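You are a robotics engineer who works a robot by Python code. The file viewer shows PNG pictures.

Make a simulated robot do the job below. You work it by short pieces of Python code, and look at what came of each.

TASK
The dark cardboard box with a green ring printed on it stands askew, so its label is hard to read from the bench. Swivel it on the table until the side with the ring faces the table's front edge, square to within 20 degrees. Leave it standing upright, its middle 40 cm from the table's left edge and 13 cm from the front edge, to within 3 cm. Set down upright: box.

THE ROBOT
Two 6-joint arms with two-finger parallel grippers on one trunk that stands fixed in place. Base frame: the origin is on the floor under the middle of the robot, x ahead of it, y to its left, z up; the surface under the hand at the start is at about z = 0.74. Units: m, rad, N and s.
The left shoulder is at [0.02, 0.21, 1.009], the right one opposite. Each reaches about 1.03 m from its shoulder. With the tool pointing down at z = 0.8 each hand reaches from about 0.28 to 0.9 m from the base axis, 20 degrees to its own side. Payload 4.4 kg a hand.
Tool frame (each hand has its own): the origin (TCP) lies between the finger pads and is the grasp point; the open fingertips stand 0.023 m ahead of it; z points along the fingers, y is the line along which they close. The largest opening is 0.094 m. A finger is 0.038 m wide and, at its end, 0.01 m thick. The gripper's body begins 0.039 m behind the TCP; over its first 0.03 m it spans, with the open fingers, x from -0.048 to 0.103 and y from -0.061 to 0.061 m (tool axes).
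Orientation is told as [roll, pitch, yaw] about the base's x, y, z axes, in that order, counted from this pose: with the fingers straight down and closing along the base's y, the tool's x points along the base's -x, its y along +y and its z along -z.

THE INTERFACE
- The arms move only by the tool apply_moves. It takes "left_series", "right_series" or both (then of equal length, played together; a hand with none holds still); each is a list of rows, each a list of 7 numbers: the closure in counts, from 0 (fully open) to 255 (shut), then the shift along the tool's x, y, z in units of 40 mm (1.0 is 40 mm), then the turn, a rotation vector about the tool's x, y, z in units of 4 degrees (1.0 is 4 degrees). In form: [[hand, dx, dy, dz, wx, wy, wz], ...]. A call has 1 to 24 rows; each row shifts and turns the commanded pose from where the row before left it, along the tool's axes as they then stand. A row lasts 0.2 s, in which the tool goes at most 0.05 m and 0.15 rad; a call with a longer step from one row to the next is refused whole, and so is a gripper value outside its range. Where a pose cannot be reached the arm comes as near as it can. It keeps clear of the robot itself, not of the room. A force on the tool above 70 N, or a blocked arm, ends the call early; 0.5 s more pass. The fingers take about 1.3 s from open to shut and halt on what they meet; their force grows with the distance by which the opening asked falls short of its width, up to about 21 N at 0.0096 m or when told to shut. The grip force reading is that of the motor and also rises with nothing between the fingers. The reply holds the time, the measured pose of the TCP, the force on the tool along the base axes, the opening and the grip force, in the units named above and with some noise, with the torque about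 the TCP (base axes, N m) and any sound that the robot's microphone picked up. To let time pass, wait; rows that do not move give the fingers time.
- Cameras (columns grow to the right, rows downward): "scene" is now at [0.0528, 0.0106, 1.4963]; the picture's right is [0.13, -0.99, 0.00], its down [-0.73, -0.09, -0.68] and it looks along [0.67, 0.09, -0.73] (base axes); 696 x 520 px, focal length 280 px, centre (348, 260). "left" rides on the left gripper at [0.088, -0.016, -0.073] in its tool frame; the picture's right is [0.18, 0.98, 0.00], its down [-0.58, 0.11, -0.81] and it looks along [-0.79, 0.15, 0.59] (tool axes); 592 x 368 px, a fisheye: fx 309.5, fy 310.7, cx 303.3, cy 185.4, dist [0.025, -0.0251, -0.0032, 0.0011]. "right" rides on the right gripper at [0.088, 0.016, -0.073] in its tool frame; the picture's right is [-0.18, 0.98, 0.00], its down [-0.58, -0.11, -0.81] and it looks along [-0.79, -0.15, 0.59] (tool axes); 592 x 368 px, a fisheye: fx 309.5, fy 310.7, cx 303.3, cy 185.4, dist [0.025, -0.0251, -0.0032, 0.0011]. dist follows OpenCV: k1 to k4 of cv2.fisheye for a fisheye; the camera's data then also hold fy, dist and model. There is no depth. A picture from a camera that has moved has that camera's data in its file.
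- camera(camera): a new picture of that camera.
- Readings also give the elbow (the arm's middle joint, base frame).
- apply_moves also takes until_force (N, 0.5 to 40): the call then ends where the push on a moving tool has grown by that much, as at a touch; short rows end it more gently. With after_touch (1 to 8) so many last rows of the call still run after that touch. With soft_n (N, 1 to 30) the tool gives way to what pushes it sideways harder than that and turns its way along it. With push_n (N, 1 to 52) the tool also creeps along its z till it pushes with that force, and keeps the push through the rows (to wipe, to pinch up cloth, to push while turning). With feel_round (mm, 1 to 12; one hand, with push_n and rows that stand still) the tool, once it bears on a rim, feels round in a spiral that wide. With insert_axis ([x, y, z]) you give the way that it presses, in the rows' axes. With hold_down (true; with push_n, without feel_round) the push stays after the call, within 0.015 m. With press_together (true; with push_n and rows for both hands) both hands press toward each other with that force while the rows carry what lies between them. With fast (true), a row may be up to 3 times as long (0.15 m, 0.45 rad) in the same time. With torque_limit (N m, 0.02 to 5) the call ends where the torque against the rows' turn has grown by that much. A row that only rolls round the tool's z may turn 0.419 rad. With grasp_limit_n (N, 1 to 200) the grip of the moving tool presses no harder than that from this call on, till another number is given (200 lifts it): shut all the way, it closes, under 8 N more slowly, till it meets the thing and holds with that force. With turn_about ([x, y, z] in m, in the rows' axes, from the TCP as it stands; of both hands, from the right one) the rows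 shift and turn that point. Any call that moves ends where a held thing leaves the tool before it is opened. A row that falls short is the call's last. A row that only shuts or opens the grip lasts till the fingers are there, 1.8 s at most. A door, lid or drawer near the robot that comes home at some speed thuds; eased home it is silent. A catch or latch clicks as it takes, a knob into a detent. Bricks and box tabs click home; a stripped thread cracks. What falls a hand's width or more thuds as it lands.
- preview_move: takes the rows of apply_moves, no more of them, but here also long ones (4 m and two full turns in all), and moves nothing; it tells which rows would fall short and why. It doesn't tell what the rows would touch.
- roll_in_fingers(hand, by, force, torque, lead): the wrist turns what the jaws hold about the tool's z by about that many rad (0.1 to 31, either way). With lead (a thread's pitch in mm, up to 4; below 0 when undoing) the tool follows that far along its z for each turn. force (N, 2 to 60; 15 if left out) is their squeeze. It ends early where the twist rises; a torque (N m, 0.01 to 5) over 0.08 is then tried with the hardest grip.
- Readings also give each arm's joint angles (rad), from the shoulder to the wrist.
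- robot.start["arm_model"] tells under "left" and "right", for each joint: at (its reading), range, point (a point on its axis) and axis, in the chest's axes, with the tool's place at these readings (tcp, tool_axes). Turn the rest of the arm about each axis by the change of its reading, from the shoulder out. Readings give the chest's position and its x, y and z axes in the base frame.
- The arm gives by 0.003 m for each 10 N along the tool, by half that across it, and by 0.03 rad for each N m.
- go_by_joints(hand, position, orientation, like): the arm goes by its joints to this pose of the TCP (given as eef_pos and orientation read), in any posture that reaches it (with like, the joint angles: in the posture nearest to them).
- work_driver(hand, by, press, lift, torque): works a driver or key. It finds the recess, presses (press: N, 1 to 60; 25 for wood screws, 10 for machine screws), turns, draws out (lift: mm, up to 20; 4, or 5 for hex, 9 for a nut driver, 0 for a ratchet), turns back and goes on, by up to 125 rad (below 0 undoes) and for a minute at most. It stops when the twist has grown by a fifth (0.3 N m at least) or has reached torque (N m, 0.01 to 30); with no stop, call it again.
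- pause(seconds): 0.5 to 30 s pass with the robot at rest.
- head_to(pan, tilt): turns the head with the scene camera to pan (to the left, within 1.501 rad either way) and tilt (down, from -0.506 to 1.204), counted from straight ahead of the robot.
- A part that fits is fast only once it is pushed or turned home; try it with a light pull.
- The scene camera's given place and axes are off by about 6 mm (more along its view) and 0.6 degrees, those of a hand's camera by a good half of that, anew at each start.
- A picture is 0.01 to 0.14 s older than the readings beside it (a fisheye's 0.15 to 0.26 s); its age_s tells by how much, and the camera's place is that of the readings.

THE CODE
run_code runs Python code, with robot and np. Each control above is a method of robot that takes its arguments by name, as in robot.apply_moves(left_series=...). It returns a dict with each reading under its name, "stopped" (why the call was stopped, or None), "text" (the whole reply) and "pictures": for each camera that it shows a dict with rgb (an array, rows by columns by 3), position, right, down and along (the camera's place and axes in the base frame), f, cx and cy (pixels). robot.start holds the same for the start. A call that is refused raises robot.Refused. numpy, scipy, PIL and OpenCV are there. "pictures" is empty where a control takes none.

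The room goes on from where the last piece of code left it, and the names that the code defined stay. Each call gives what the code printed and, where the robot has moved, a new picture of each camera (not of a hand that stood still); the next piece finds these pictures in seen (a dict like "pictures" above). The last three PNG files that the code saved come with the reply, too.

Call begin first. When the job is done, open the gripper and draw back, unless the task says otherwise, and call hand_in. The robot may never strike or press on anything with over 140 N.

Request:
begin()

```text
The code runs in /workdir/runs/start0.
t: 0.0
left_eef_pos: [0.5701, 0.2159, 0.9756]
left_orientation: [-0.003, -0.001, 0.001]
left_wrist_force: [-0.1, 0.5, 0.0]
left_torque: [-0.01, 0.01, 0.01]
left_opening: 0.0938
left_gripper_force: 0.2
left_joint angles: [-0.192, 0.511, 0.0, 1.981, -0.496, 0.782, 0.569]
left_elbow: [0.281, 0.2965, 1.3913]
right_eef_pos: [0.6605, -0.2543, 1.0439]
right_orientation: [0.0, 0.0, -0.001]
right_wrist_force: [-0.2, -0.6, -0.1]
right_torque: [-0.06, -0.03, 0.01]
right_opening: 0.0939
right_gripper_force: 0.0
right_joint angles: [-0.15, 0.59, 0.0, 1.574, -0.398, 1.066, 0.36]
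right_elbow: [0.3124, -0.2946, 1.3687]
chest position: [0.0007, 0.0009, 1.0088]
chest axes: [[1.0, 0.0, 0.0], [0.0, 1.0, 0.0], [0.0, 0.0, 1.0]]
head pan, tilt: [0.127, 0.826]
at 0 s; pictures: scene, right, left
```

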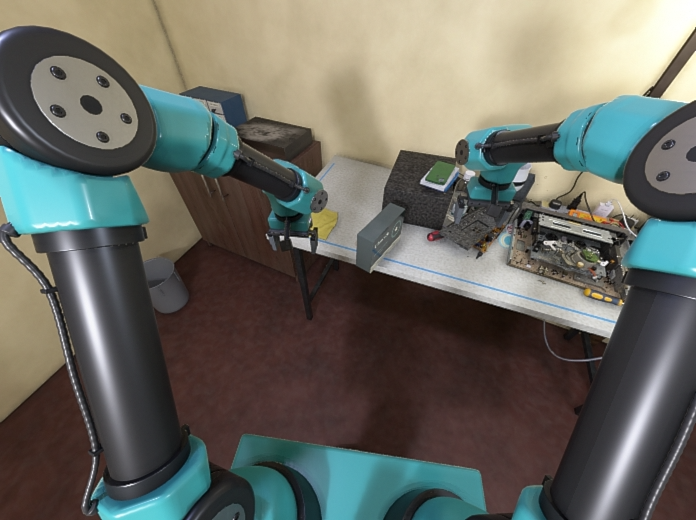

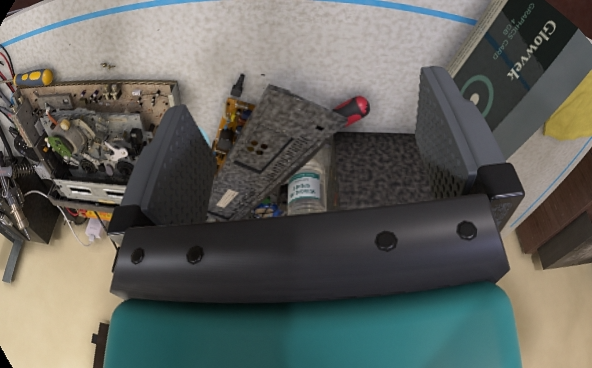

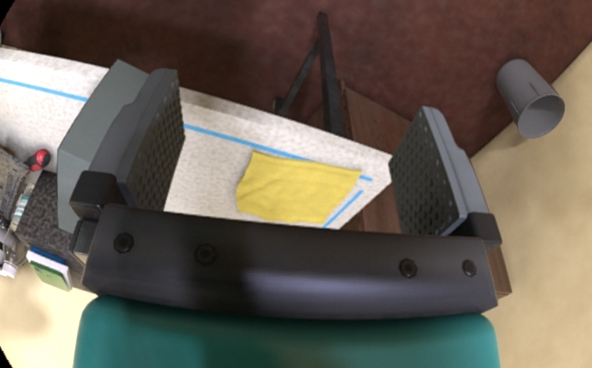

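```python
from PIL import Image
import cv2
print(robot.start.keys())
P=robot.start['pictures']
for k,v in P.items():
    print(k,{a:(b if a!='rgb' else b.shape) for a,b in v.items()})
print(robot.start['arm_model'])
def crop(p,box,s,name):
    im=Image.fromarray(p['rgb']).crop(box)
    im=im.resize((im.width*s,im.height*s),Image.LANCZOS); im.save(name)
crop(P['scene'],(280,130,500,310),5,'a.png')
crop(P['right'],(400,0,592,180),5,'b.png')
```

```text
dict_keys(['stopped', 'text', 't', 'left_eef_pos', 'left_orientation', 'left_wrist_force', 'left_torque', 'left_opening', 'left_gripper_force', 'left_joint angles', 'left_elbow', 'right_eef_pos', 'right_orientation', 'right_wrist_force', 'right_torque', 'right_opening', 'right_gripper_force', 'right_joint angles', 'right_elbow', 'chest position', 'chest axes', 'head pan, tilt', 'pictures', 'arm_model'])
scene {'position': array([0.0528, 0.0106, 1.4963]), 'right': array([ 0.1274, -0.9919,  0.    ]), 'down': array([-0.7284, -0.0936, -0.6787]), 'along': array([ 0.6732,  0.0865, -0.7344]), 'f': 280.4, 'cx': 348.0, 'cy': 260.0, 'age_s': 0.018, 'rgb': (520, 696, 3)}
right {'position': array([ 0.575 , -0.2393,  1.1179]), 'right': array([1.855e-01, 9.826e-01, 9.000e-04]), 'down': array([ 0.5806, -0.1104,  0.8066]), 'along': array([ 0.7928, -0.1491, -0.5911]), 'f': 309.5, 'cx': 303.3, 'cy': 185.4, 'fy': 310.7, 'dist': array([ 0.025 , -0.0251, -0.0032,  0.0011]), 'model': 'fisheye', 'age_s': 0.237, 'rgb': (368, 592, 3)}
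left {'position': array([0.4809, 0.2016, 1.0496]), 'right': array([-0.1829,  0.9831, -0.002 ]), 'down': array([0.5813, 0.1098, 0.8062]), 'along': array([ 0.7928,  0.1464, -0.5917]), 'f': 309.5, 'cx': 303.3, 'cy': 185.4, 'fy': 310.7, 'dist': array([ 0.025 , -0.0251, -0.0032,  0.0011]), 'model': 'fisheye', 'age_s': 0.197, 'rgb': (368, 592, 3)}
{'left': {'at': [-0.19129, 0.51068, 0.0, 1.9813, -0.4955, 0.78243, 0.5688], 'range': [[-2.25147, 2.25147], [-1.46608, 2.05949], [0.0, 0.0], [0.03491, 2.56563], [-2.86234, 2.86234], [-2.00713, 2.00713], [-3.00197, 3.00197]], 'point': [[0.02, 0.1484, -0.1677], [0.02, 0.2096, 0.0], [0.0873, 0.2393, 0.1194], [0.2795, 0.2954, 0.3816], [0.382, 0.2529, 0.323], [0.5696, 0.2164, 0.1445], [0.5696, 0.2163, 0.0745]], 'axis': [[0.0, 0.3429, 0.9394], [0.1902, 0.9222, -0.3366], [0.0, 0.0, 0.0], [0.1902, 0.9222, -0.3366], [-0.5938, 0.3811, 0.7086], [0.5391, 0.8423, -0.0013], [0.0, 0.0015, 1.0]], 'slides': [False, False, False, False, False, False, False], 'tcp': [0.5696, 0.2161, -0.0325], 'tool_axes': [[-1.0, 0.0006, 0.0], [0.0006, 1.0, -0.0015], [0.0, -0.0015, -1.0]]}, 'right': {'at': [-0.14975, 0.59044, 0.0, 1.57516, -0.39776, 1.06552, 0.35989], 'range': [[-2.25147, 2.25147], [-1.46608, 2.05949], [0.0, 0.0], [0.03491, 2.56563], [-2.86234, 2.86234], [-2.00713, 2.00713], [-3.00197, 3.00197]], 'point': [[0.02, -0.1484, -0.1677], [0.02, -0.2096, 0.0], [0.0972, -0.2386, 0.1135], [0.3111, -0.2937, 0.3585], [0.4309, -0.2656, 0.3342], [0.6621, -0.2541, 0.2123], [0.6621, -0.2541, 0.1423]], 'axis': [[0.0, 0.3429, -0.9394], [-0.1492, 0.9289, 0.3391], [0.0, 0.0, 0.0], [-0.1492, 0.9289, 0.3391], [0.819, 0.3082, -0.484], [-0.3522, 0.9359, 0.0], [0.0001, 0.0001, -1.0]], 'slides': [False, False, False, False, False, False, False], 'tcp': [0.6621, -0.2541, 0.0353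], 'tool_axes': [[-1.0, 0.0, -0.0001], [0.0, 1.0, 0.0001], [0.0001, 0.0001, -1.0]]}}
at 0 s; pictures: a.png, b.png
```

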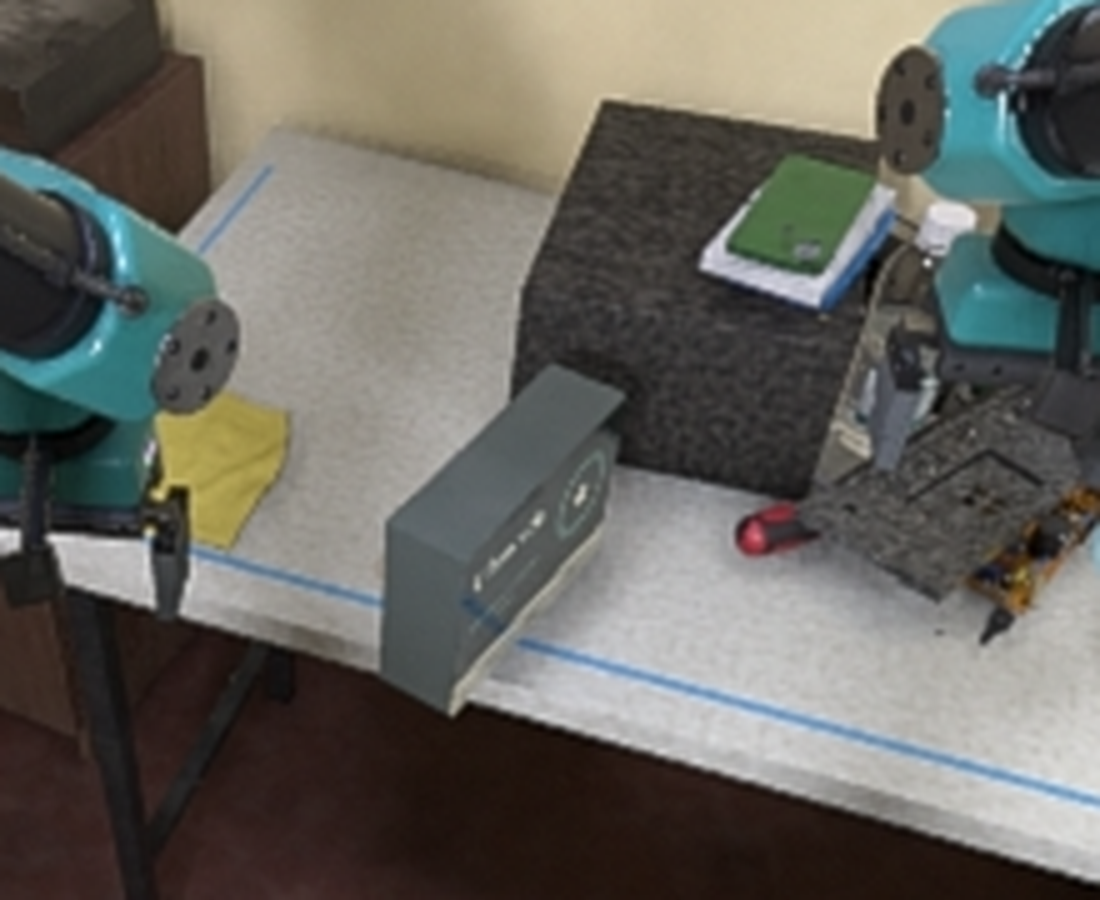

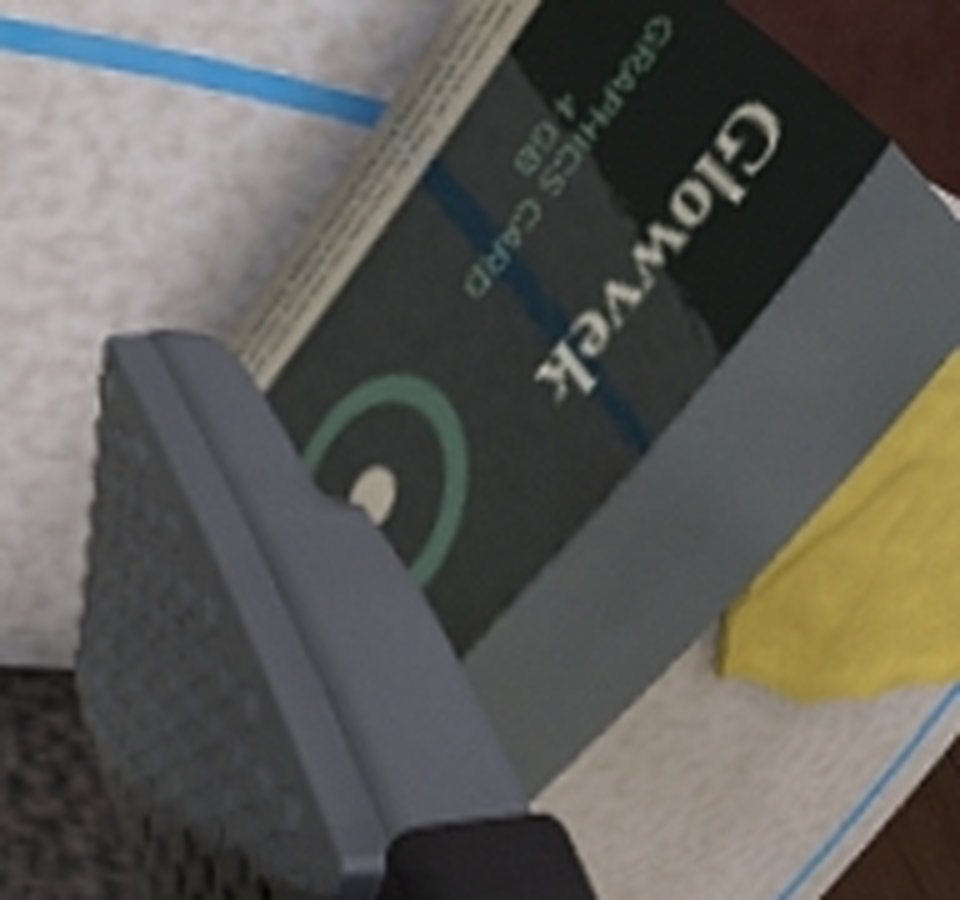

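```python
from scipy.spatial.transform import Rotation as Rot
np.set_printoptions(precision=4,suppress=True)
def ray(p,u,v):
    if p.get('model')=='fisheye':
        K=np.array([[p['f'],0,p['cx']],[0,p['fy'],p['cy']],[0,0,1.]])
        xd=(u-p['cx'])/p['f']; yd=(v-p['cy'])/p['fy']; rd=np.hypot(xd,yd); k=p['dist']
        th=rd
        for i in range(30):
            th=rd/(1+k[0]*th**2+k[1]*th**4+k[2]*th**6+k[3]*th**8)
        s=np.sin(th)/max(rd,1e-9)
        d=xd*s*p['right']+yd*s*p['down']+np.cos(th)*p['along']
    else:
        d=(u-p['cx'])/p['f']*p['right']+(v-p['cy'])/p['f']*p['down']+p['along']
    return np.array(p['position']),d/np.linalg.norm(d)
def onz(p,u,v,z=0.74):
    o,d=ray(p,u,v); return o+d*(z-o[2])/d[2]
def proj(p,X):
    r=np.array(X)-p['position']; x,y,z=r@p['right'],r@p['down'],r@p['along']
    if p.get('model')=='fisheye':
        rr=np.hypot(x,y); th=np.arctan2(rr,z); k=p['dist']
        td=th*(1+k[0]*th**2+k[1]*th**4+k[2]*th**6+k[3]*th**8)
        return np.array([p['cx']+p['f']*td*x/rr,p['cy']+p['fy']*td*y/rr])
    return np.array([p['cx']+p['f']*x/z,p['cy']+p['f']*y/z])
def tri(rs):
    A=np.zeros((3,3));b=np.zeros(3)
    for o,d in rs:
        M=np.eye(3)-np.outer(d,d);A+=M;b+=M@o
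    X=np.linalg.solve(A,b)
    return X,[np.linalg.norm(np.cross(X-o,d)) for o,d in rs]
S=P['scene']
c=lambda x,y:(280+x/5-0.5,130+y/5-0.5)
for n,(x,y) in dict(botL=(382,675),botR=(452,715),botfar=(603,540),edge1=(200,600),edge2=(700,760),edge3=(1090,885),backleft=(277,128),blue1=(200,552),blue2=(1090,800),blk1=(620,465),blk2=(810,500),screw=(740,535)).items():
    print(n,onz(S,*c(x,y)))
for z in (0.85,0.87,0.89):
  for n,(x,y) in dict(tl=(388,522),tr=(462,565),fl=(553,365),fr=(625,397)).items():
    print(z,n,onz(S,*c(x,y),z))
L=P['left']
for u,v in [(0,45),(100,66),(200,92),(300,122),(390,155),(360,210),(340,228)]: print((u,v),onz(L,u,v))
crop(L,(0,0,592,260),2,'a.png')
```

```text
botL [0.7277 0.0685 0.74  ]
botR [0.6964 0.0154 0.74  ]
botfar [ 0.8929 -0.0898  0.74  ]
edge1 [0.7862 0.2142 0.74  ]
edge2 [ 0.6777 -0.1564  0.74  ]
edge3 [ 0.6067 -0.3983  0.74  ]
backleft [1.532  0.2748 0.74  ]
blue1 [0.8386 0.2246 0.74  ]
blue2 [ 0.6765 -0.4138  0.74  ]
blk1 [ 0.9879 -0.1037  0.74  ]
blk2 [ 0.9629 -0.2574  0.74  ]
screw [ 0.9127 -0.198   0.74  ]
0.85 tl [0.7703 0.0713 0.85  ]
0.85 tr [0.7341 0.0179 0.85  ]
0.85 fl [ 0.9667 -0.0363  0.85  ]
0.85 fr [ 0.9329 -0.0913  0.85  ]
0.87 tl [0.7481 0.0694 0.87  ]
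0.87 tr [0.713  0.0177 0.87  ]
0.87 fl [ 0.9384 -0.0349  0.87  ]
0.87 fr [ 0.9056 -0.0882  0.87  ]
0.89 tl [0.7259 0.0675 0.89  ]
0.89 tr [0.6919 0.0174 0.89  ]
0.89 fl [ 0.9102 -0.0334  0.89  ]
0.89 fr [ 0.8784 -0.085   0.89  ]
(0, 45) [ 0.6428 -0.212   0.74  ]
(100, 66) [ 0.6921 -0.0231  0.74  ]
(200, 92) [0.7255 0.1144 0.74  ]
(300, 122) [0.7563 0.2478 0.74  ]
(390, 155) [0.7943 0.394  0.74  ]
(360, 210) [0.9537 0.3997 0.74  ]
(340, 228) [1.0298 0.3817 0.74  ]
at 0 s; pictures: a.png
```

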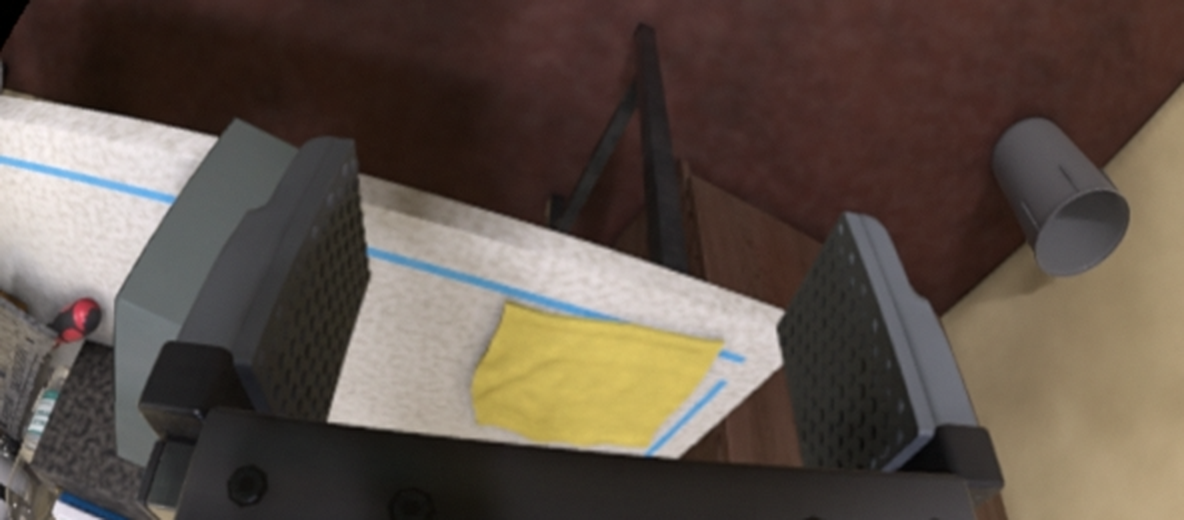

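```python
R0=np.diag([-1.,1,-1])
def Rof(rpy): return Rot.from_euler('xyz',rpy).as_matrix()@R0
last=robot.start
def pose(h,r=None):
    r=r or last
    return np.array(r[h+'_eef_pos']),Rof(r[h+'_orientation'])
def rows_to(p0,Ra,p1,Rb,grip,step=0.025,ang=0.08,n=None):
    rv=Rot.from_matrix(Ra.T@Rb).as_rotvec()
    n=n or max(1,int(np.ceil(max(np.linalg.norm(p1-p0)/step,np.linalg.norm(rv)/ang))))
    rows=[];R=Ra.copy()
    for i in range(n):
        d=R.T@((p1-p0)/n)
        rows.append([grip,*(d/0.04),*(np.degrees(rv/n)/4)])
        R=R@Rot.from_rotvec(rv/n).as_matrix()
    return [[float(x) for x in r] for r in rows]
def show(r,h):
    print('t',r['t'],'stopped',r['stopped'],{k[len(h)+1:]:r[k] for k in r if k.startswith(h+'_')})
def move(h,p1,rpy,grip=0,step=0.025,ang=0.08,preview=False,**kw):
    global last
    p0,Ra=pose(h)
    rows=rows_to(p0,Ra,np.array(p1,float),Rof(rpy),grip,step,ang)
    if preview:
        print(robot.preview_move(**{h+'_series':rows[:24]})['text']);return
    for i in range(0,len(rows),24):
        last=robot.apply_moves(**{h+'_series':rows[i:i+24]},**kw)
        if last['stopped']: break
    show(last,h)
    return last
move('left',[0.74,0.30,1.04],[0,0,np.radians(-16)],preview=True)
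move('left',[0.74,0.30,1.04],[0,0,np.radians(-16)])
last=robot.pause(seconds=0.5)
L1=robot.camera(camera='left')['pictures']['left']
S1=robot.camera(camera='scene')['pictures']['scene']
crop(L1,(0,0,592,260),2,'a.png')
```

```text
every row is in reach
t 2.3 stopped None {'eef_pos': [0.7401, 0.3, 1.0404], 'orientation': [-0.006, 0.006, -0.278], 'wrist_force': [1.1, 0.3, -0.1], 'torque': [-0.02, 0.02, -0.04], 'opening': 0.0938, 'gripper_force': 0.0, 'joint angles': [-0.073, 0.757, 0.0, 1.218, -0.368, 1.222, -0.066], 'elbow': [0.3725, 0.2914, 1.3081]}
at 3 s; pictures: scene, left, a.png
```

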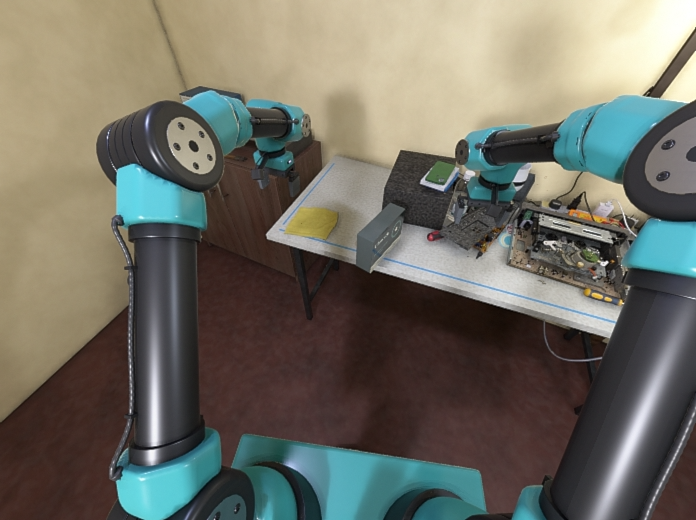

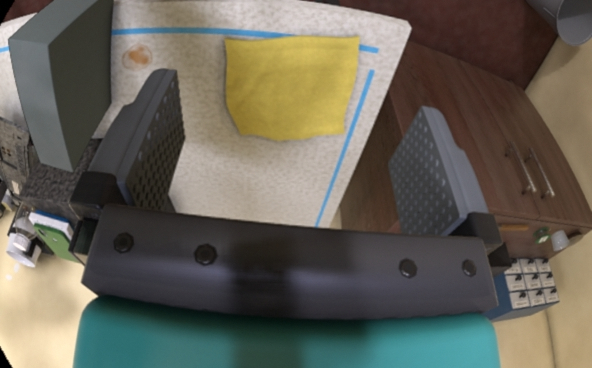

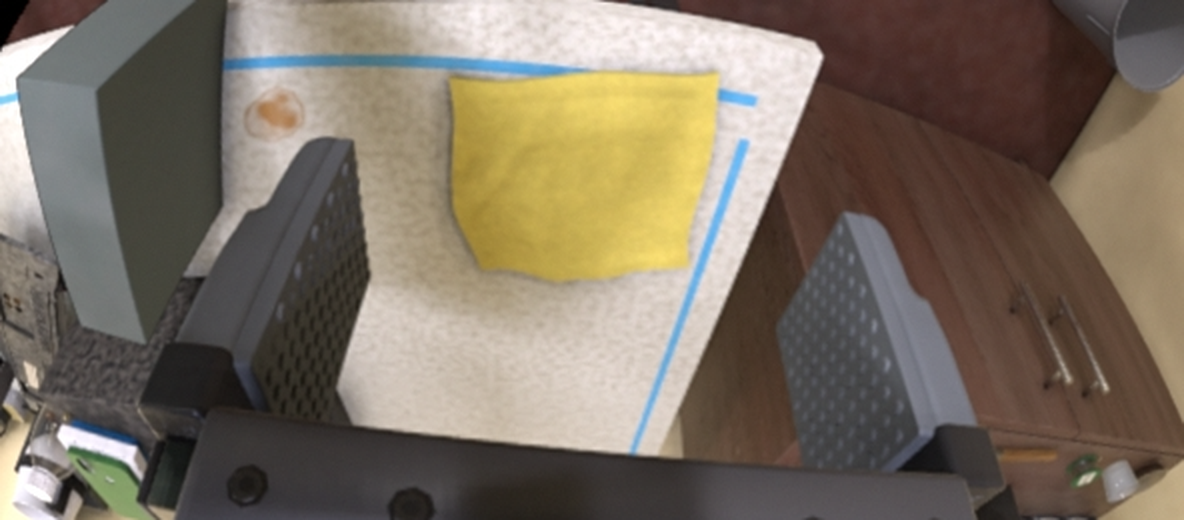

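```python
crop(S1,(255,145,425,285),7,'a.png')
crop(L1,(320,0,440,120),8,'b.png')
crop(L1,(0,0,160,190),6,'c.png')
```

```text
at 3 s; pictures: a.png, b.png, c.png
```

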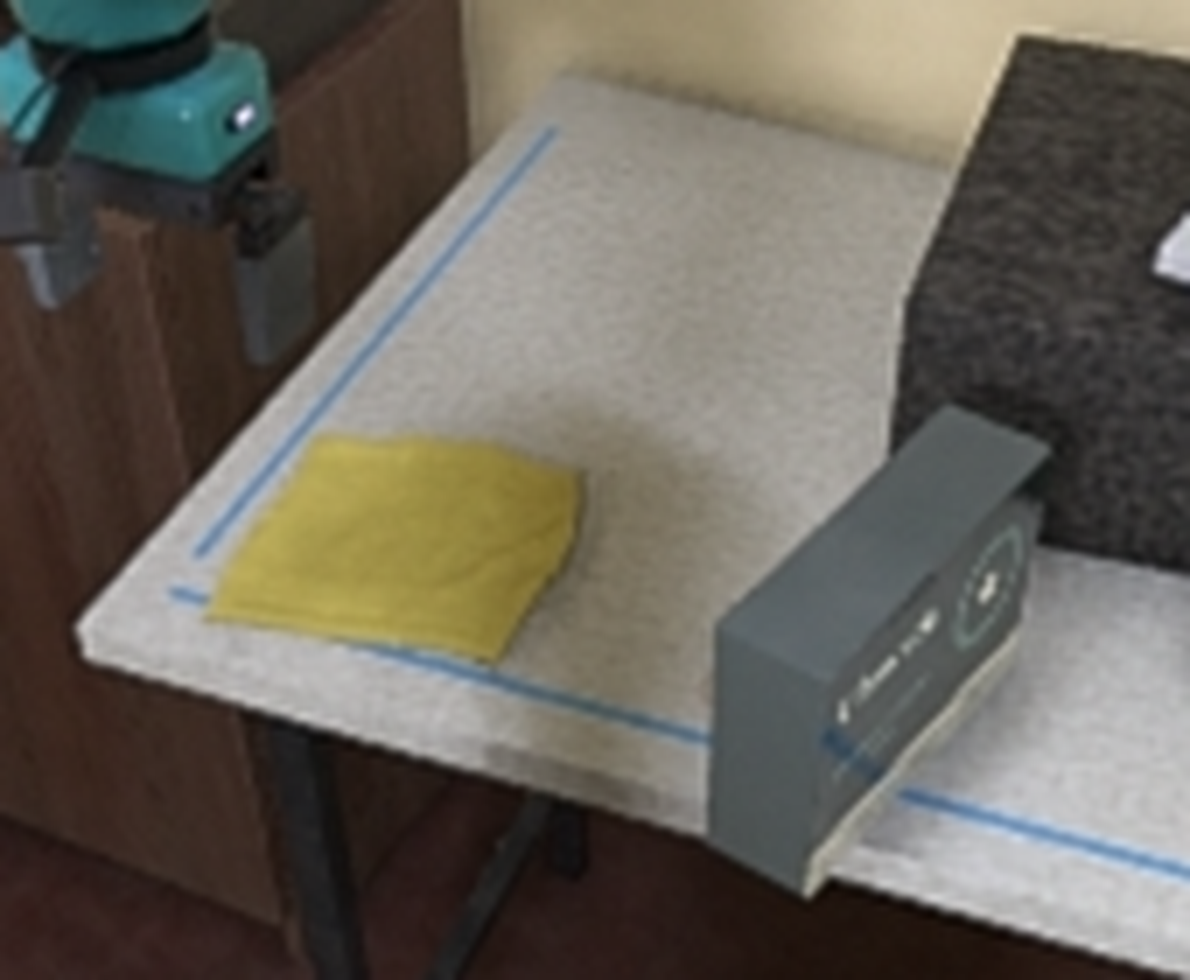

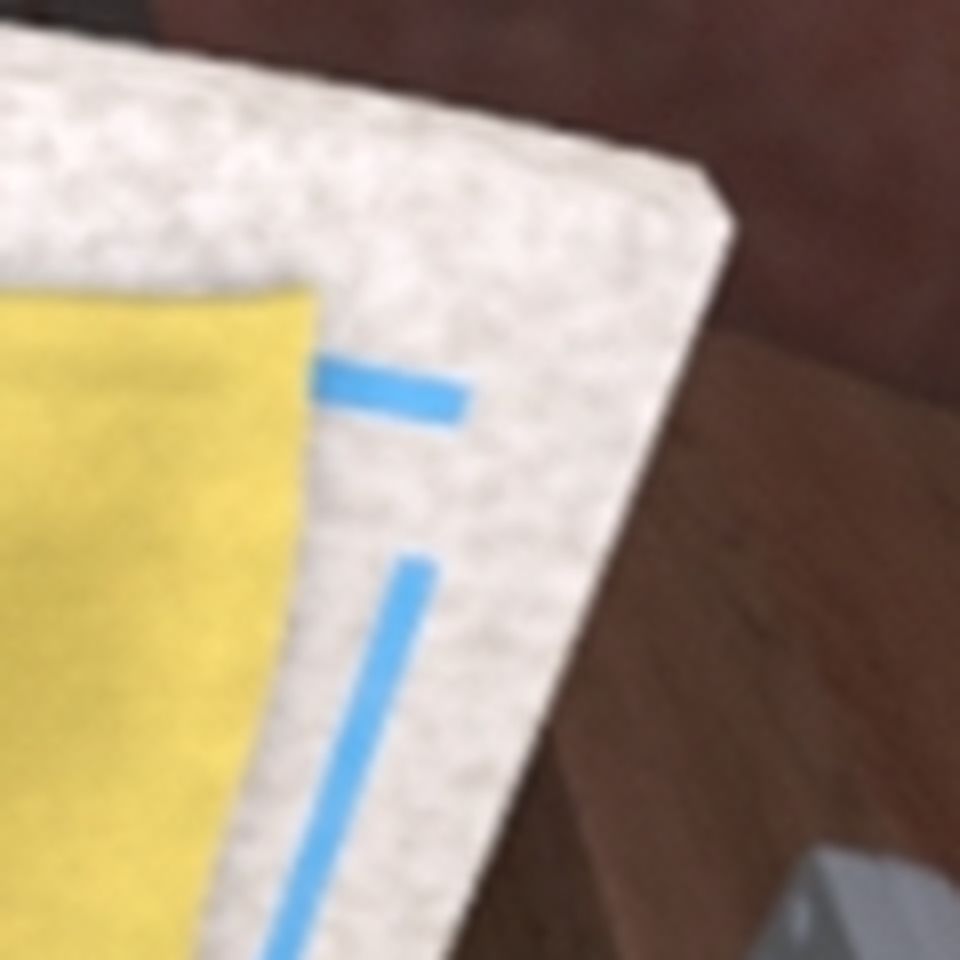

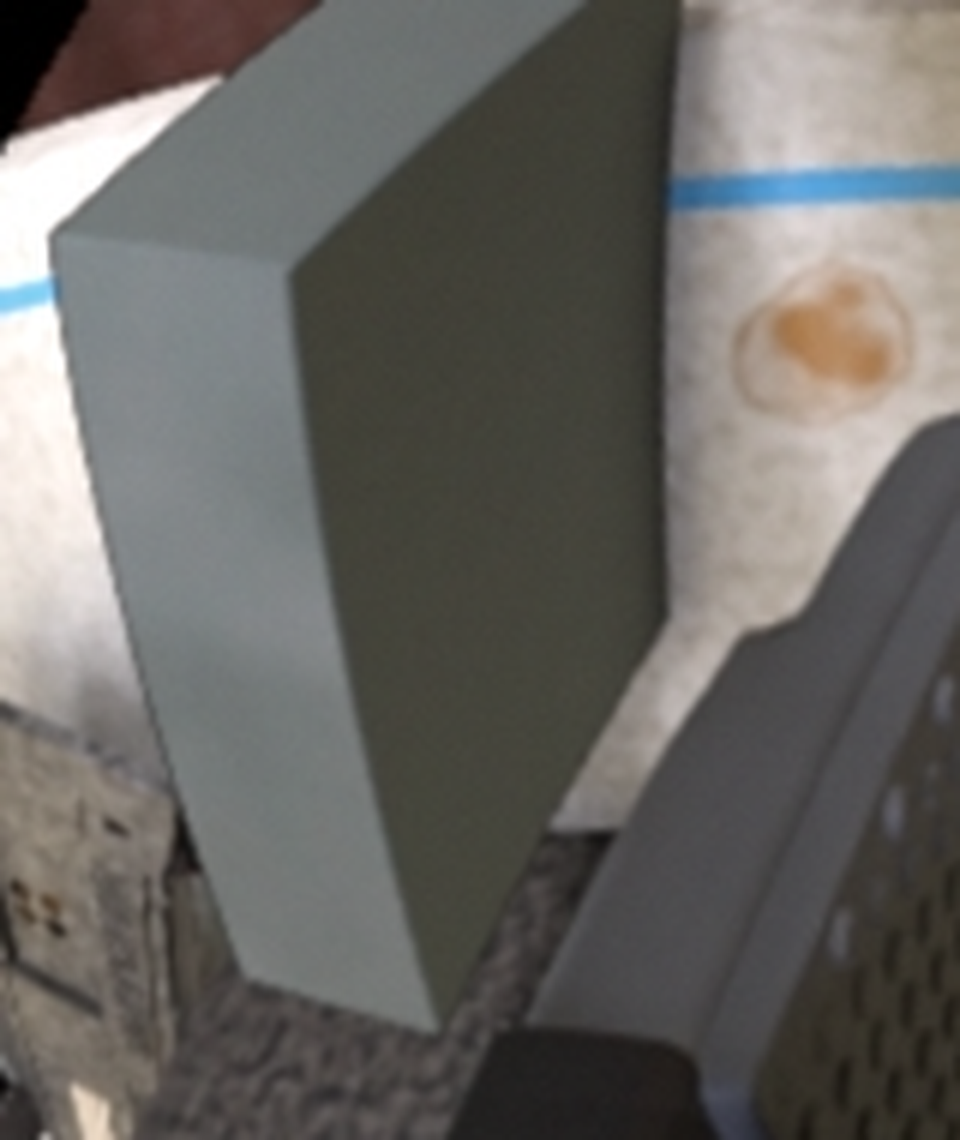

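```python
def cc(x0,y0,s): return lambda x,y:(x0+x/s-0.5,y0+y/s-0.5)
a=cc(255,145,7);b=cc(320,0,8);c=cc(0,0,6); l0=cc(0,0,2)
pts={'corner':[(S1,a(76,627)),(L1,b(737,225))],
'cornerlow':[(S1,a(84,660)),(L1,b(700,167))],
'tape1':[(S1,a(170,592)),(L1,b(468,406)),(L,l0(745,358))],
'tape2':[(S1,a(198,557)),(L1,b(420,556)),(L,l0(724,382))],
'cloth':[(S1,a(205,622)),(L1,b(318,290)),(L,l0(724,342))],
'nearL':[(S1,a(716,625)),(L1,c(291,272))],
'nearR':[(S1,a(822,682)),(L1,c(50,235)),(L,l0(116,297))],
'farL':[(S1,a(950,404)),(L1,c(440,1033))],
'farR':[(S1,a(1053,450)),(L1,c(245,976)),(L,l0(118,456))],
'botR':[(S1,a(808,898)),(L,l0(237,118))]}
T={}
for k,v in pts.items():
    X,e=tri([ray(p,*uv) for p,uv in v]);T[k]=X
    print(k,X,np.array(e),[onz(p,*uv)[:2] for p,uv in v] if X[2]<0.8 else '')
print(onz(L1,*c(667,618)))
for uv in [l0(818,60),l0(770,190),l0(700,365),l0(660,452)]: print('left edge',onz(L1,*uv))
for uv in [a(76,627),a(300,352),a(560,72)]: print('left edge S',onz(S1,*uv))
for uv in [l0(750,100),l0(500,66),l0(230,64),l0(5,98)]: print('tape',onz(L1,*uv))
for uv in [a(170,592),a(700,738),a(905,795),a(1180,868),(610,322)]: print('tapeS',onz(S1,*uv))
```

```text
corner [0.805  0.4221 0.7783] [0.0028 0.0028] [array([0.8444, 0.4469]), array([0.8237, 0.4322])]
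cornerlow [0.8072 0.424  0.7517] [0.003 0.003] [array([0.8182, 0.4334]), array([0.8133, 0.4249])]
tape1 [0.8524 0.3869 0.7533] [0.0105 0.0015 0.0091] [array([0.8808, 0.4024]), array([0.8585, 0.3887]), array([0.8555, 0.387 ])]
tape2 [0.8802 0.3785 0.7574] [0.0099 0.0021 0.0082] [array([0.9136, 0.3951]), array([0.8888, 0.3818]), array([0.8916, 0.3809])]
cloth [0.8282 0.3599 0.7578] [0.0082 0.0011 0.0075] [array([0.858 , 0.3747]), array([0.8358, 0.3628]), array([0.8389, 0.3625])]
nearL [0.7104 0.069  0.9   ] [0.0036 0.0036] 
nearR [0.6783 0.0158 0.8977] [0.0058 0.0019 0.0061] 
farL [ 0.8901 -0.0321  0.8982] [0.006 0.006] 
farR [ 0.8612 -0.0863  0.8949] [0.0069 0.0031 0.0045] 
botR [0.6736 0.0161 0.7586] [0.0044 0.0044] [array([0.6951, 0.0152]), array([0.6805, 0.0072])]
[ 0.8915 -0.0396  0.74  ]
left edge [0.8266 0.4282 0.74  ]
left edge [0.9349 0.4035 0.74  ]
left edge [1.1482 0.3544 0.74  ]
left edge [1.3219 0.3103 0.74  ]
left edge S [0.8444 0.4469 0.74  ]
left edge S [1.1279 0.3876 0.74  ]
left edge S [1.5353 0.2776 0.74  ]
tape [0.8573 0.3838 0.74  ]
tape [0.8184 0.2223 0.74  ]
tape [0.7725 0.0325 0.74  ]
tape [ 0.7094 -0.2241  0.74  ]
tapeS [0.8808 0.4024 0.74  ]
tapeS [0.8009 0.0818 0.74  ]
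tapeS [ 0.7726 -0.0303  0.74  ]
tapeS [ 0.7392 -0.1716  0.74  ]
tapeS [ 0.5925 -0.7256  0.74  ]
at 3 s; pictures: none, as the robot has not moved
```

```python
def prev(h,wps):
    p,R=pose(h);rows=[]
    for q,rpy,n in wps:
        rows+=rows_to(p,R,np.array(q,float),Rof(rpy),0,n=n);p=np.array(q,float);R=Rof(rpy)
    print(h,robot.preview_move(**{h+'_series':rows})['text'])
d=np.radians
for h in ('left','right'):
    prev(h,[([0.785,-0.008,1.0],[0,0,d(-29)],3),([0.785,-0.008,0.865],[0,0,d(-29)],2),([0.855,0,0.865],[0,0,d(-29)],2),([0.855,0,0.865],[0,0,d(-104)],4),([0.855,0,0.96],[0,0,d(-104)],4)])
```

```text
left left hand would fall short: row 7, 8, 9, 10, 11, 12, 13, 14, 15 (row 7: the arm is stretched; short by 0.013 m and 0.0 rad; no clear posture reaches the last pose from here; it does with the tool turned by [-0.122, -0.506, 0.0] rad about the base axes)
right right hand would fall short: row 7, 8, 9, 10, 11, 12, 13, 14, 15 (row 7: the arm is stretched; short by 0.015 m and 0.0 rad; no clear posture reaches the last pose from here; it does with the tool turned by [0.262, -0.454, 0.0] rad about the base axes)
at 3 s; pictures: scene
```

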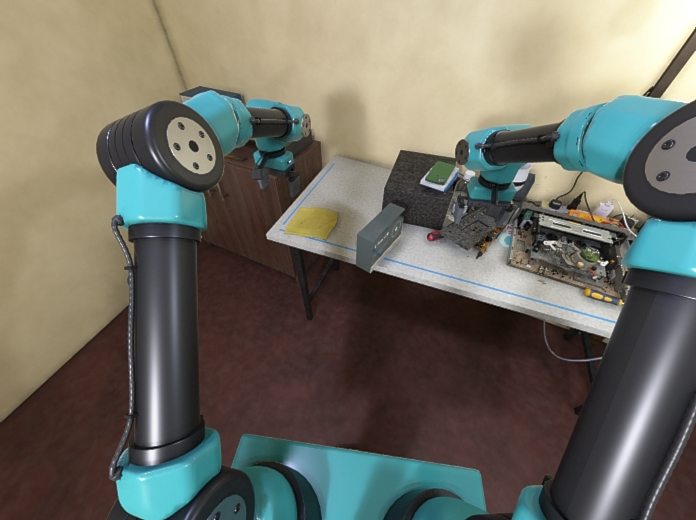

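```python
move('left',[0.60,0.30,0.98],[0,0,d(-50)])
move('right',[0.73,0.022,1.01],[0,0,d(-29)])
last=robot.pause(seconds=0.5)
L2=robot.camera(camera='left')['pictures']['left']
R2=robot.camera(camera='right')['pictures']['right']
crop(L2,(0,0,592,260),2,'a.png');crop(R2,(0,0,592,260),2,'b.png')
```

```text
t 4.9 stopped None {'eef_pos': [0.6019, 0.3015, 0.9799], 'orientation': [0.006, -0.006, -0.873], 'wrist_force': [-0.4, 0.1, -0.1], 'torque': [-0.03, -0.01, -0.03], 'opening': 0.0938, 'gripper_force': 0.0, 'joint angles': [-0.047, 0.518, 0.0, 1.857, -0.482, 0.836, -0.487], 'elbow': [0.2892, 0.3273, 1.3754]}
t 7.8 stopped None {'eef_pos': [0.731, 0.0226, 1.0122], 'orientation': [-0.005, 0.002, -0.501], 'wrist_force': [0.0, -0.4, 0.2], 'torque': [-0.01, 0.05, -0.04], 'opening': 0.0939, 'gripper_force': 0.1, 'joint angles': [-0.463, 0.981, 0.0, 1.133, -0.335, 1.213, 1.114], 'elbow': [0.3848, -0.1187, 1.2843]}
at 8 s; pictures: scene, right, left, a.png, b.png
```

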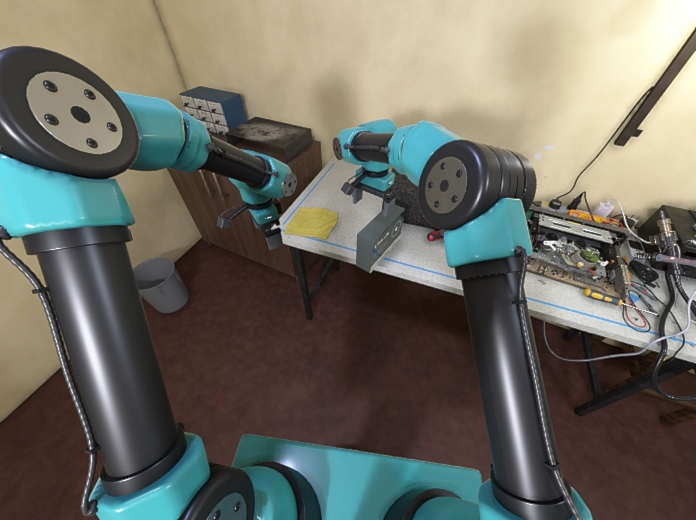

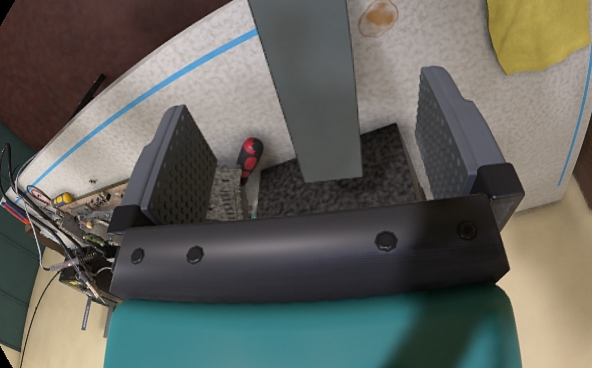

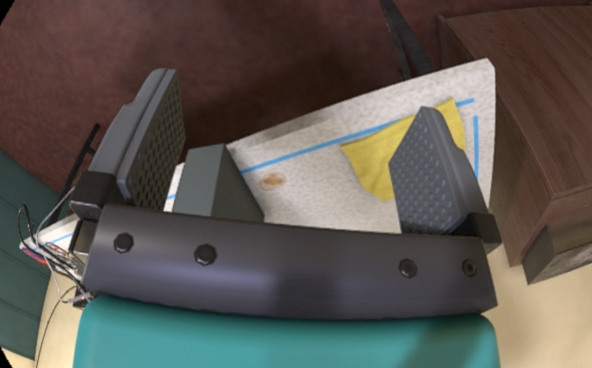

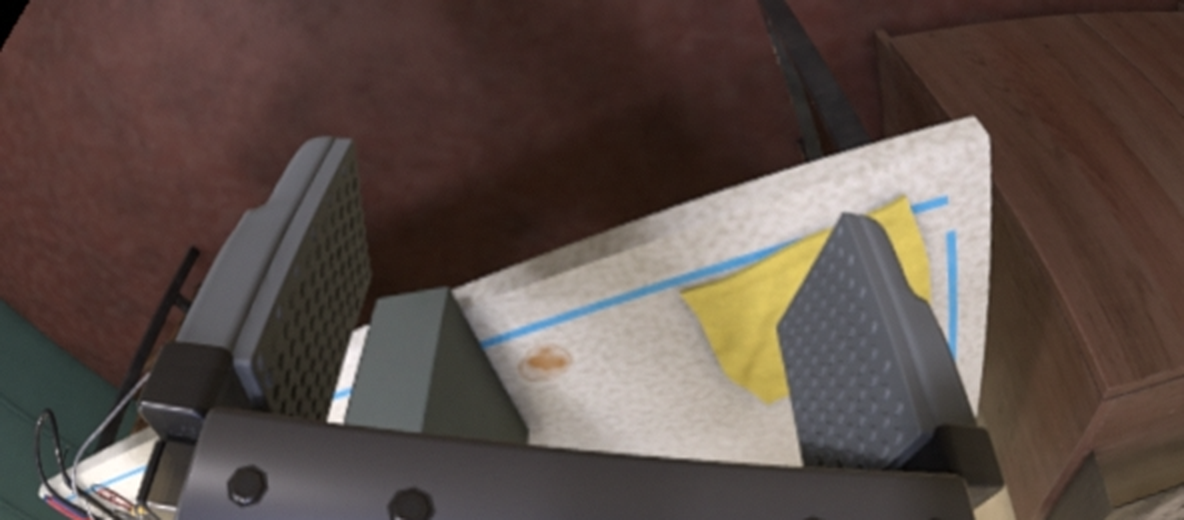

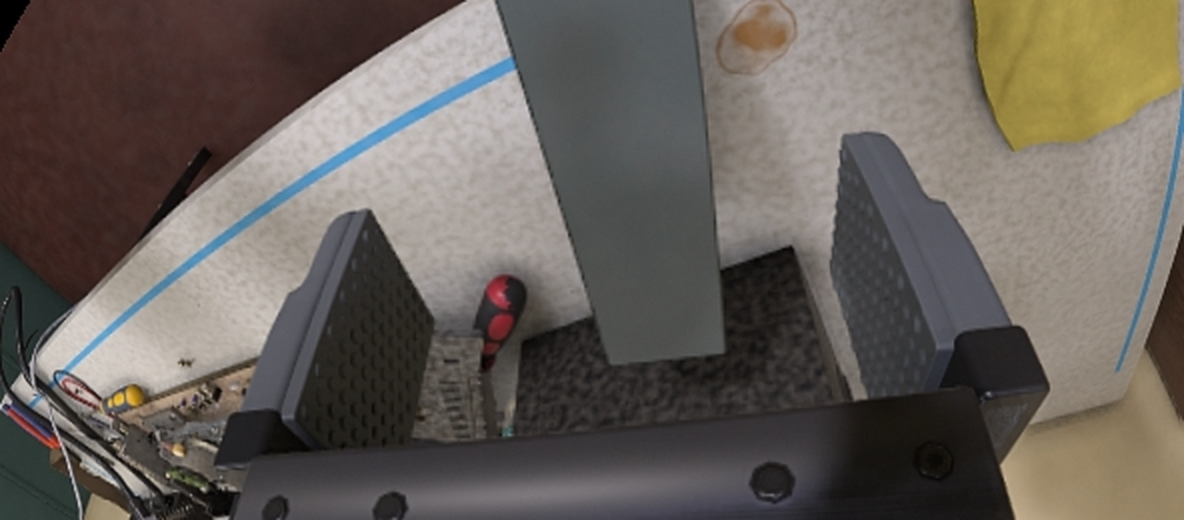

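```python
pts={'corner':[(L2,l0(990,135)),(L1,b(737,225))],
'tape1':[(L2,l0(948,201)),(L1,b(468,406)),(L,l0(745,358))],
'tape2':[(L2,l0(952,231)),(L1,b(420,556)),(L,l0(724,382))],
'stain':[(L2,l0(545,361)),(L1,c(828,337)),(R2,l0(760,35))],
'farL':[(R2,l0(724,352)),(L1,c(440,1033))],
'farR':[(R2,l0(609,364)),(L1,c(245,976)),(L,l0(118,456))],
'nearR':[(L1,c(50,235)),(L,l0(116,297))],
'botR':[(L2,l0(377,298)),(L,l0(237,118))],
'botfarL':[(L2,l0(528,432)),(L1,c(667,618))],
}
for k,v in pts.items():
    X,e=tri([ray(p,*uv) for p,uv in v]);T[k]=X
    print(k,X,np.array(e),[onz(p,*uv)[:2] for p,uv in v] if X[2]<0.8 else '')
print('botL',onz(L2,*l0(449,287)))
for z in (0.885,0.89,0.895):
  print(z,[onz(R2,*l0(*uv),z)[:2] for uv in [(497,2),(609,364),(694,2),(724,352)]],[onz(L1,*c(*uv),z)[:2] for uv in [(50,235),(291,272),(245,976),(440,1033)]])
for n,uv in dict(blk1=(792,247),blk2=(522,341),screw=(507,278),tape=(513,65),tape2=(200,255),cloth=(1015,150),cloth2=(975,5),edge=(465,3),tapeback=(1118,371)).items(): print(n,onz(R2,*l0(*uv)))
```

```text
corner [0.8281 0.4375 0.7323] [0.0026 0.0026] [array([0.8222, 0.4382]), array([0.8237, 0.4322])]
tape1 [0.8635 0.3918 0.734 ] [0.003  0.0021 0.001 ] [array([0.8599, 0.3936]), array([0.8585, 0.3887]), array([0.8555, 0.387 ])]
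tape2 [0.894  0.3847 0.7359] [0.0039 0.0029 0.0028] [array([0.8898, 0.3882]), array([0.8888, 0.3818]), array([0.8916, 0.3809])]
stain [0.8227 0.0543 0.7391] [0.0025 0.0032 0.0037] [array([0.819 , 0.0583]), array([0.8202, 0.0523]), array([0.8261, 0.0554])]
farL [ 0.8877 -0.0324  0.8929] [0.0004 0.0004] 
farR [ 0.8609 -0.0879  0.891 ] [0.0018 0.0003 0.0021] 
nearR [0.6802 0.0068 0.8893] [0.0003 0.0003] 
botR [0.6829 0.0041 0.7331] [0.0019 0.0019] [array([0.6777, 0.0136]), array([0.6805, 0.0072])]
botfarL [ 0.8914 -0.0372  0.7407] [0.0015 0.0015] [array([ 0.8923, -0.0362]), array([ 0.8915, -0.0396])]
botL [0.7082 0.066  0.74  ]
0.885 [array([0.6933, 0.0043]), array([ 0.8675, -0.0912]), array([0.7342, 0.0534]), array([ 0.8977, -0.0371])] [array([0.6808, 0.0015]), array([0.7116, 0.0566]), array([ 0.8666, -0.0982]), array([ 0.8956, -0.0441])]
0.89 [array([0.6925, 0.0061]), array([ 0.8624, -0.087 ]), array([0.7324, 0.054 ]), array([ 0.8918, -0.0343])] [array([0.6801, 0.0082]), array([0.7102, 0.0621]), array([ 0.8619, -0.0893]), array([ 0.8902, -0.0363])]
0.895 [array([0.6917, 0.0079]), array([ 0.8572, -0.0828]), array([0.7306, 0.0546]), array([ 0.8859, -0.0314])] [array([0.6794, 0.0149]), array([0.7089, 0.0676]), array([ 0.8572, -0.0804]), array([ 0.8849, -0.0286])]
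blk1 [ 0.9895 -0.0109  0.74  ]
blk2 [ 0.9412 -0.252   0.74  ]
screw [ 0.8778 -0.2046  0.74  ]
tape [ 0.7519 -0.0709  0.74  ]
tape2 [ 0.6733 -0.3872  0.74  ]
cloth [1.0016 0.1784 0.74  ]
cloth2 [0.8769 0.1851 0.74  ]
edge [ 0.7038 -0.0626  0.74  ]
tapeback [1.4146 0.261  0.74  ]
at 8 s; pictures: none, as the robot has not moved
```

```python
hd=d(-13.7); inw=np.array([np.cos(hd),np.sin(hd)]); rgt=np.array([np.sin(hd),-np.cos(hd)])
corner=np.array([0.825,0.434]); goal=corner+0.40*rgt+0.13*inw
C0=np.array([0.7853,-0.0125]); y0=d(-28); y1=hd-np.pi/2
u=lambda t:np.array([np.cos(t),np.sin(t)])
for s in (0.05,0.06):
    g0=C0+s*u(y0); g1=goal+s*u(y1); print(s,goal,g0,g1)
    prev('right',[([*g0,0.935],[0,0,y0],3),([*g0,0.863],[0,0,y0],2),([*g1,0.863],[0,0,y1],8),([*g1,0.935],[0,0,y1],4)])
```

```text
0.05 [0.8566 0.0146] [ 0.8294 -0.036 ] [ 0.8447 -0.034 ]
right every row is in reach
0.06 [0.8566 0.0146] [ 0.8383 -0.0407] [ 0.8424 -0.0437]
right every row is in reach
at 8 s; pictures: scene
```

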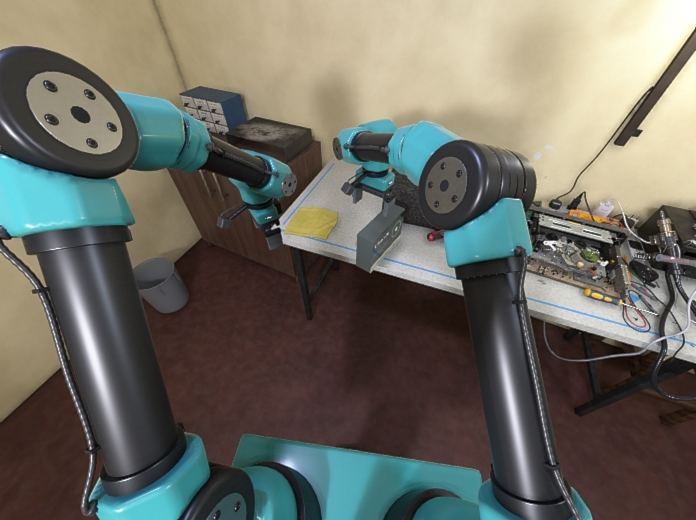

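```python
s=0.055
g0=C0+s*u(y0); g1=goal+s*u(y1)
move('left',[0.58,0.24,0.96],[0,d(-28),d(-35)])
move('right',[*g0,0.935],[0,0,y0],step=0.015)
last=robot.pause(seconds=0.5);show(last,'right')
```

```text
t 10.0 stopped None {'eef_pos': [0.5777, 0.2397, 0.9603], 'orientation': [0.0, -0.486, -0.616], 'wrist_force': [-0.6, -0.8, -0.6], 'torque': [-0.02, 0.0, -0.01], 'opening': 0.0938, 'gripper_force': 0.1, 'joint angles': [-0.058, 0.433, 0.0, 2.162, -0.44, 0.176, -0.206], 'elbow': [0.2539, 0.3372, 1.3963]}
t 12.4 stopped None {'eef_pos': [0.8352, -0.0352, 0.935], 'orientation': [0.006, 0.004, -0.492], 'wrist_force': [-0.2, -0.2, -0.1], 'torque': [0.04, 0.01, 0.01], 'opening': 0.0939, 'gripper_force': 0.0, 'joint angles': [-0.316, 1.312, 0.0, 0.539, -0.328, 1.408, 0.881], 'elbow': [0.4627, -0.1029, 1.1316]}
t 12.9 stopped None {'eef_pos': [0.835, -0.0349, 0.9352], 'orientation': [0.006, 0.002, -0.49], 'wrist_force': [0.2, 0.8, -0.7], 'mean force': [-0.42, 0.22, 0.18], 'torque': [0.0, -0.01, 0.0], 'opening': 0.0939, 'gripper_force': 0.1, 'joint angles': [-0.318, 1.311, 0.0, 0.543, -0.33, 1.407, 0.883], 'elbow': [0.4574, -0.1011, 1.1339]}
at 13 s; pictures: scene, right, left
```

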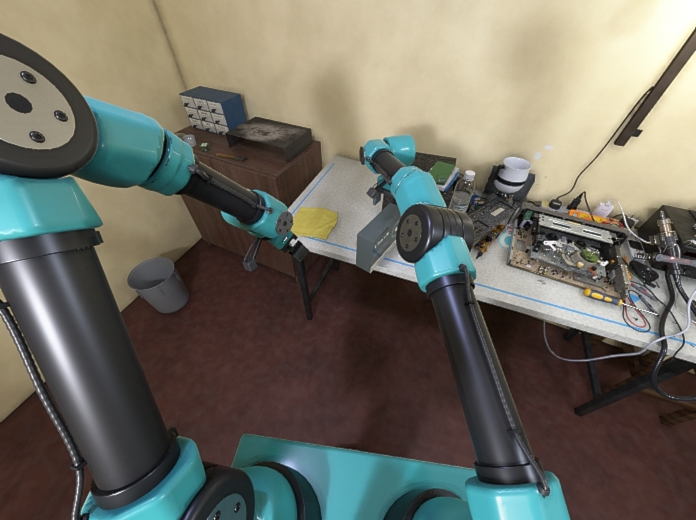

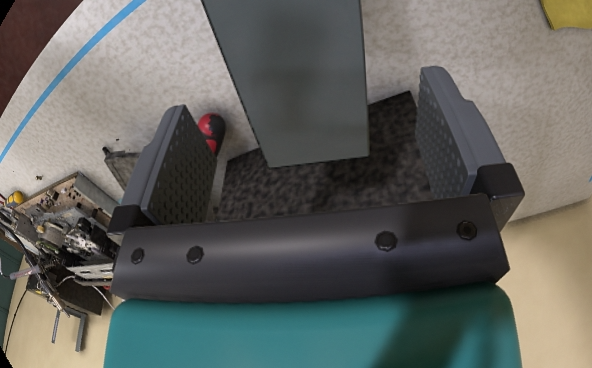

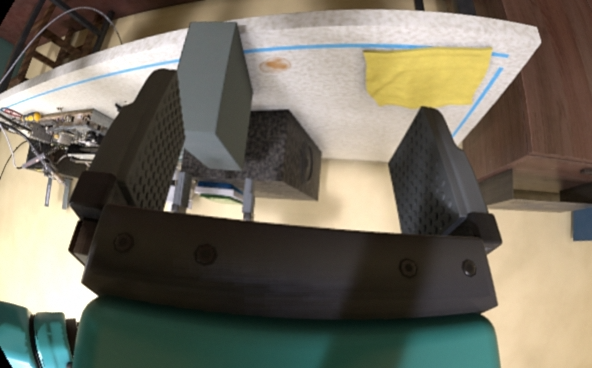

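```python
R3=seen['right'];L3=seen['left']
p,R=pose('right')
for n,uv in dict(farR=(268.5,166.5),farL=(368.5,156),R=(201,0),L=(360,0)).items():
    X=onz(R3,*uv,0.891);print(n,X,R.T@(X-p))
print(tri([ray(R3,268.5,166.5),ray(R2,*l0(609,364))]),tri([ray(R3,368.5,156),ray(R2,*l0(724,352))]))
print(onz(L3,541,38),onz(L3,508,55))
```

```text
farR [ 0.8628 -0.0838  0.891 ] [-0.0477 -0.0303  0.0439]
farL [ 0.8922 -0.0327  0.891 ] [-0.0495  0.0286  0.0443]
R [ 0.7721 -0.0351  0.891 ] [ 0.0553 -0.0301  0.0441]
L [0.8119 0.0112 0.891 ] [0.042  0.0295 0.0445]
(array([ 0.8738, -0.0959,  0.8783]), [np.float64(0.0007166585149846613), np.float64(0.0007166585149846497)]) (array([ 0.887 , -0.0312,  0.895 ]), [np.float64(0.0007886092871753296), np.float64(0.0007886092871753737)])
[0.8119 0.4307 0.74  ] [0.8538 0.3893 0.74  ]
at 13 s; pictures: none, as the robot has not moved
```

```python
move('right',[0.8345,-0.0358,0.864],[0,0,y0],step=0.01,until_force=6)
if not last['stopped']:
    last=robot.apply_moves(right_series=[[255,0,0,0,0,0,0]]*3,grasp_limit_n=16)
    last=robot.pause(seconds=0.5);show(last,'right')
```

```text
t 16.3 stopped None {'eef_pos': [0.8342, -0.0384, 0.8633], 'orientation': [-0.002, -0.002, -0.492], 'wrist_force': [-0.4, 0.2, -0.4], 'torque': [0.0, -0.01, 0.01], 'opening': 0.0939, 'gripper_force': 0.2, 'joint angles': [-0.288, 1.353, 0.0, 0.641, -0.353, 1.271, 0.906], 'elbow': [0.4672, -0.1051, 1.1116]}
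t 18.6 stopped None {'eef_pos': [0.8341, -0.0385, 0.8632], 'orientation': [-0.001, -0.003, -0.491], 'wrist_force': [0.1, -0.7, -0.2], 'mean force': [0.07, -0.32, 0.13], 'torque': [-0.04, -0.02, -0.05], 'opening': 0.0614, 'gripper_force': 14.4, 'joint angles': [-0.288, 1.351, 0.0, 0.642, -0.353, 1.271, 0.908], 'elbow': [0.4658, -0.1062, 1.1098]}
at 19 s; pictures: scene, right
```

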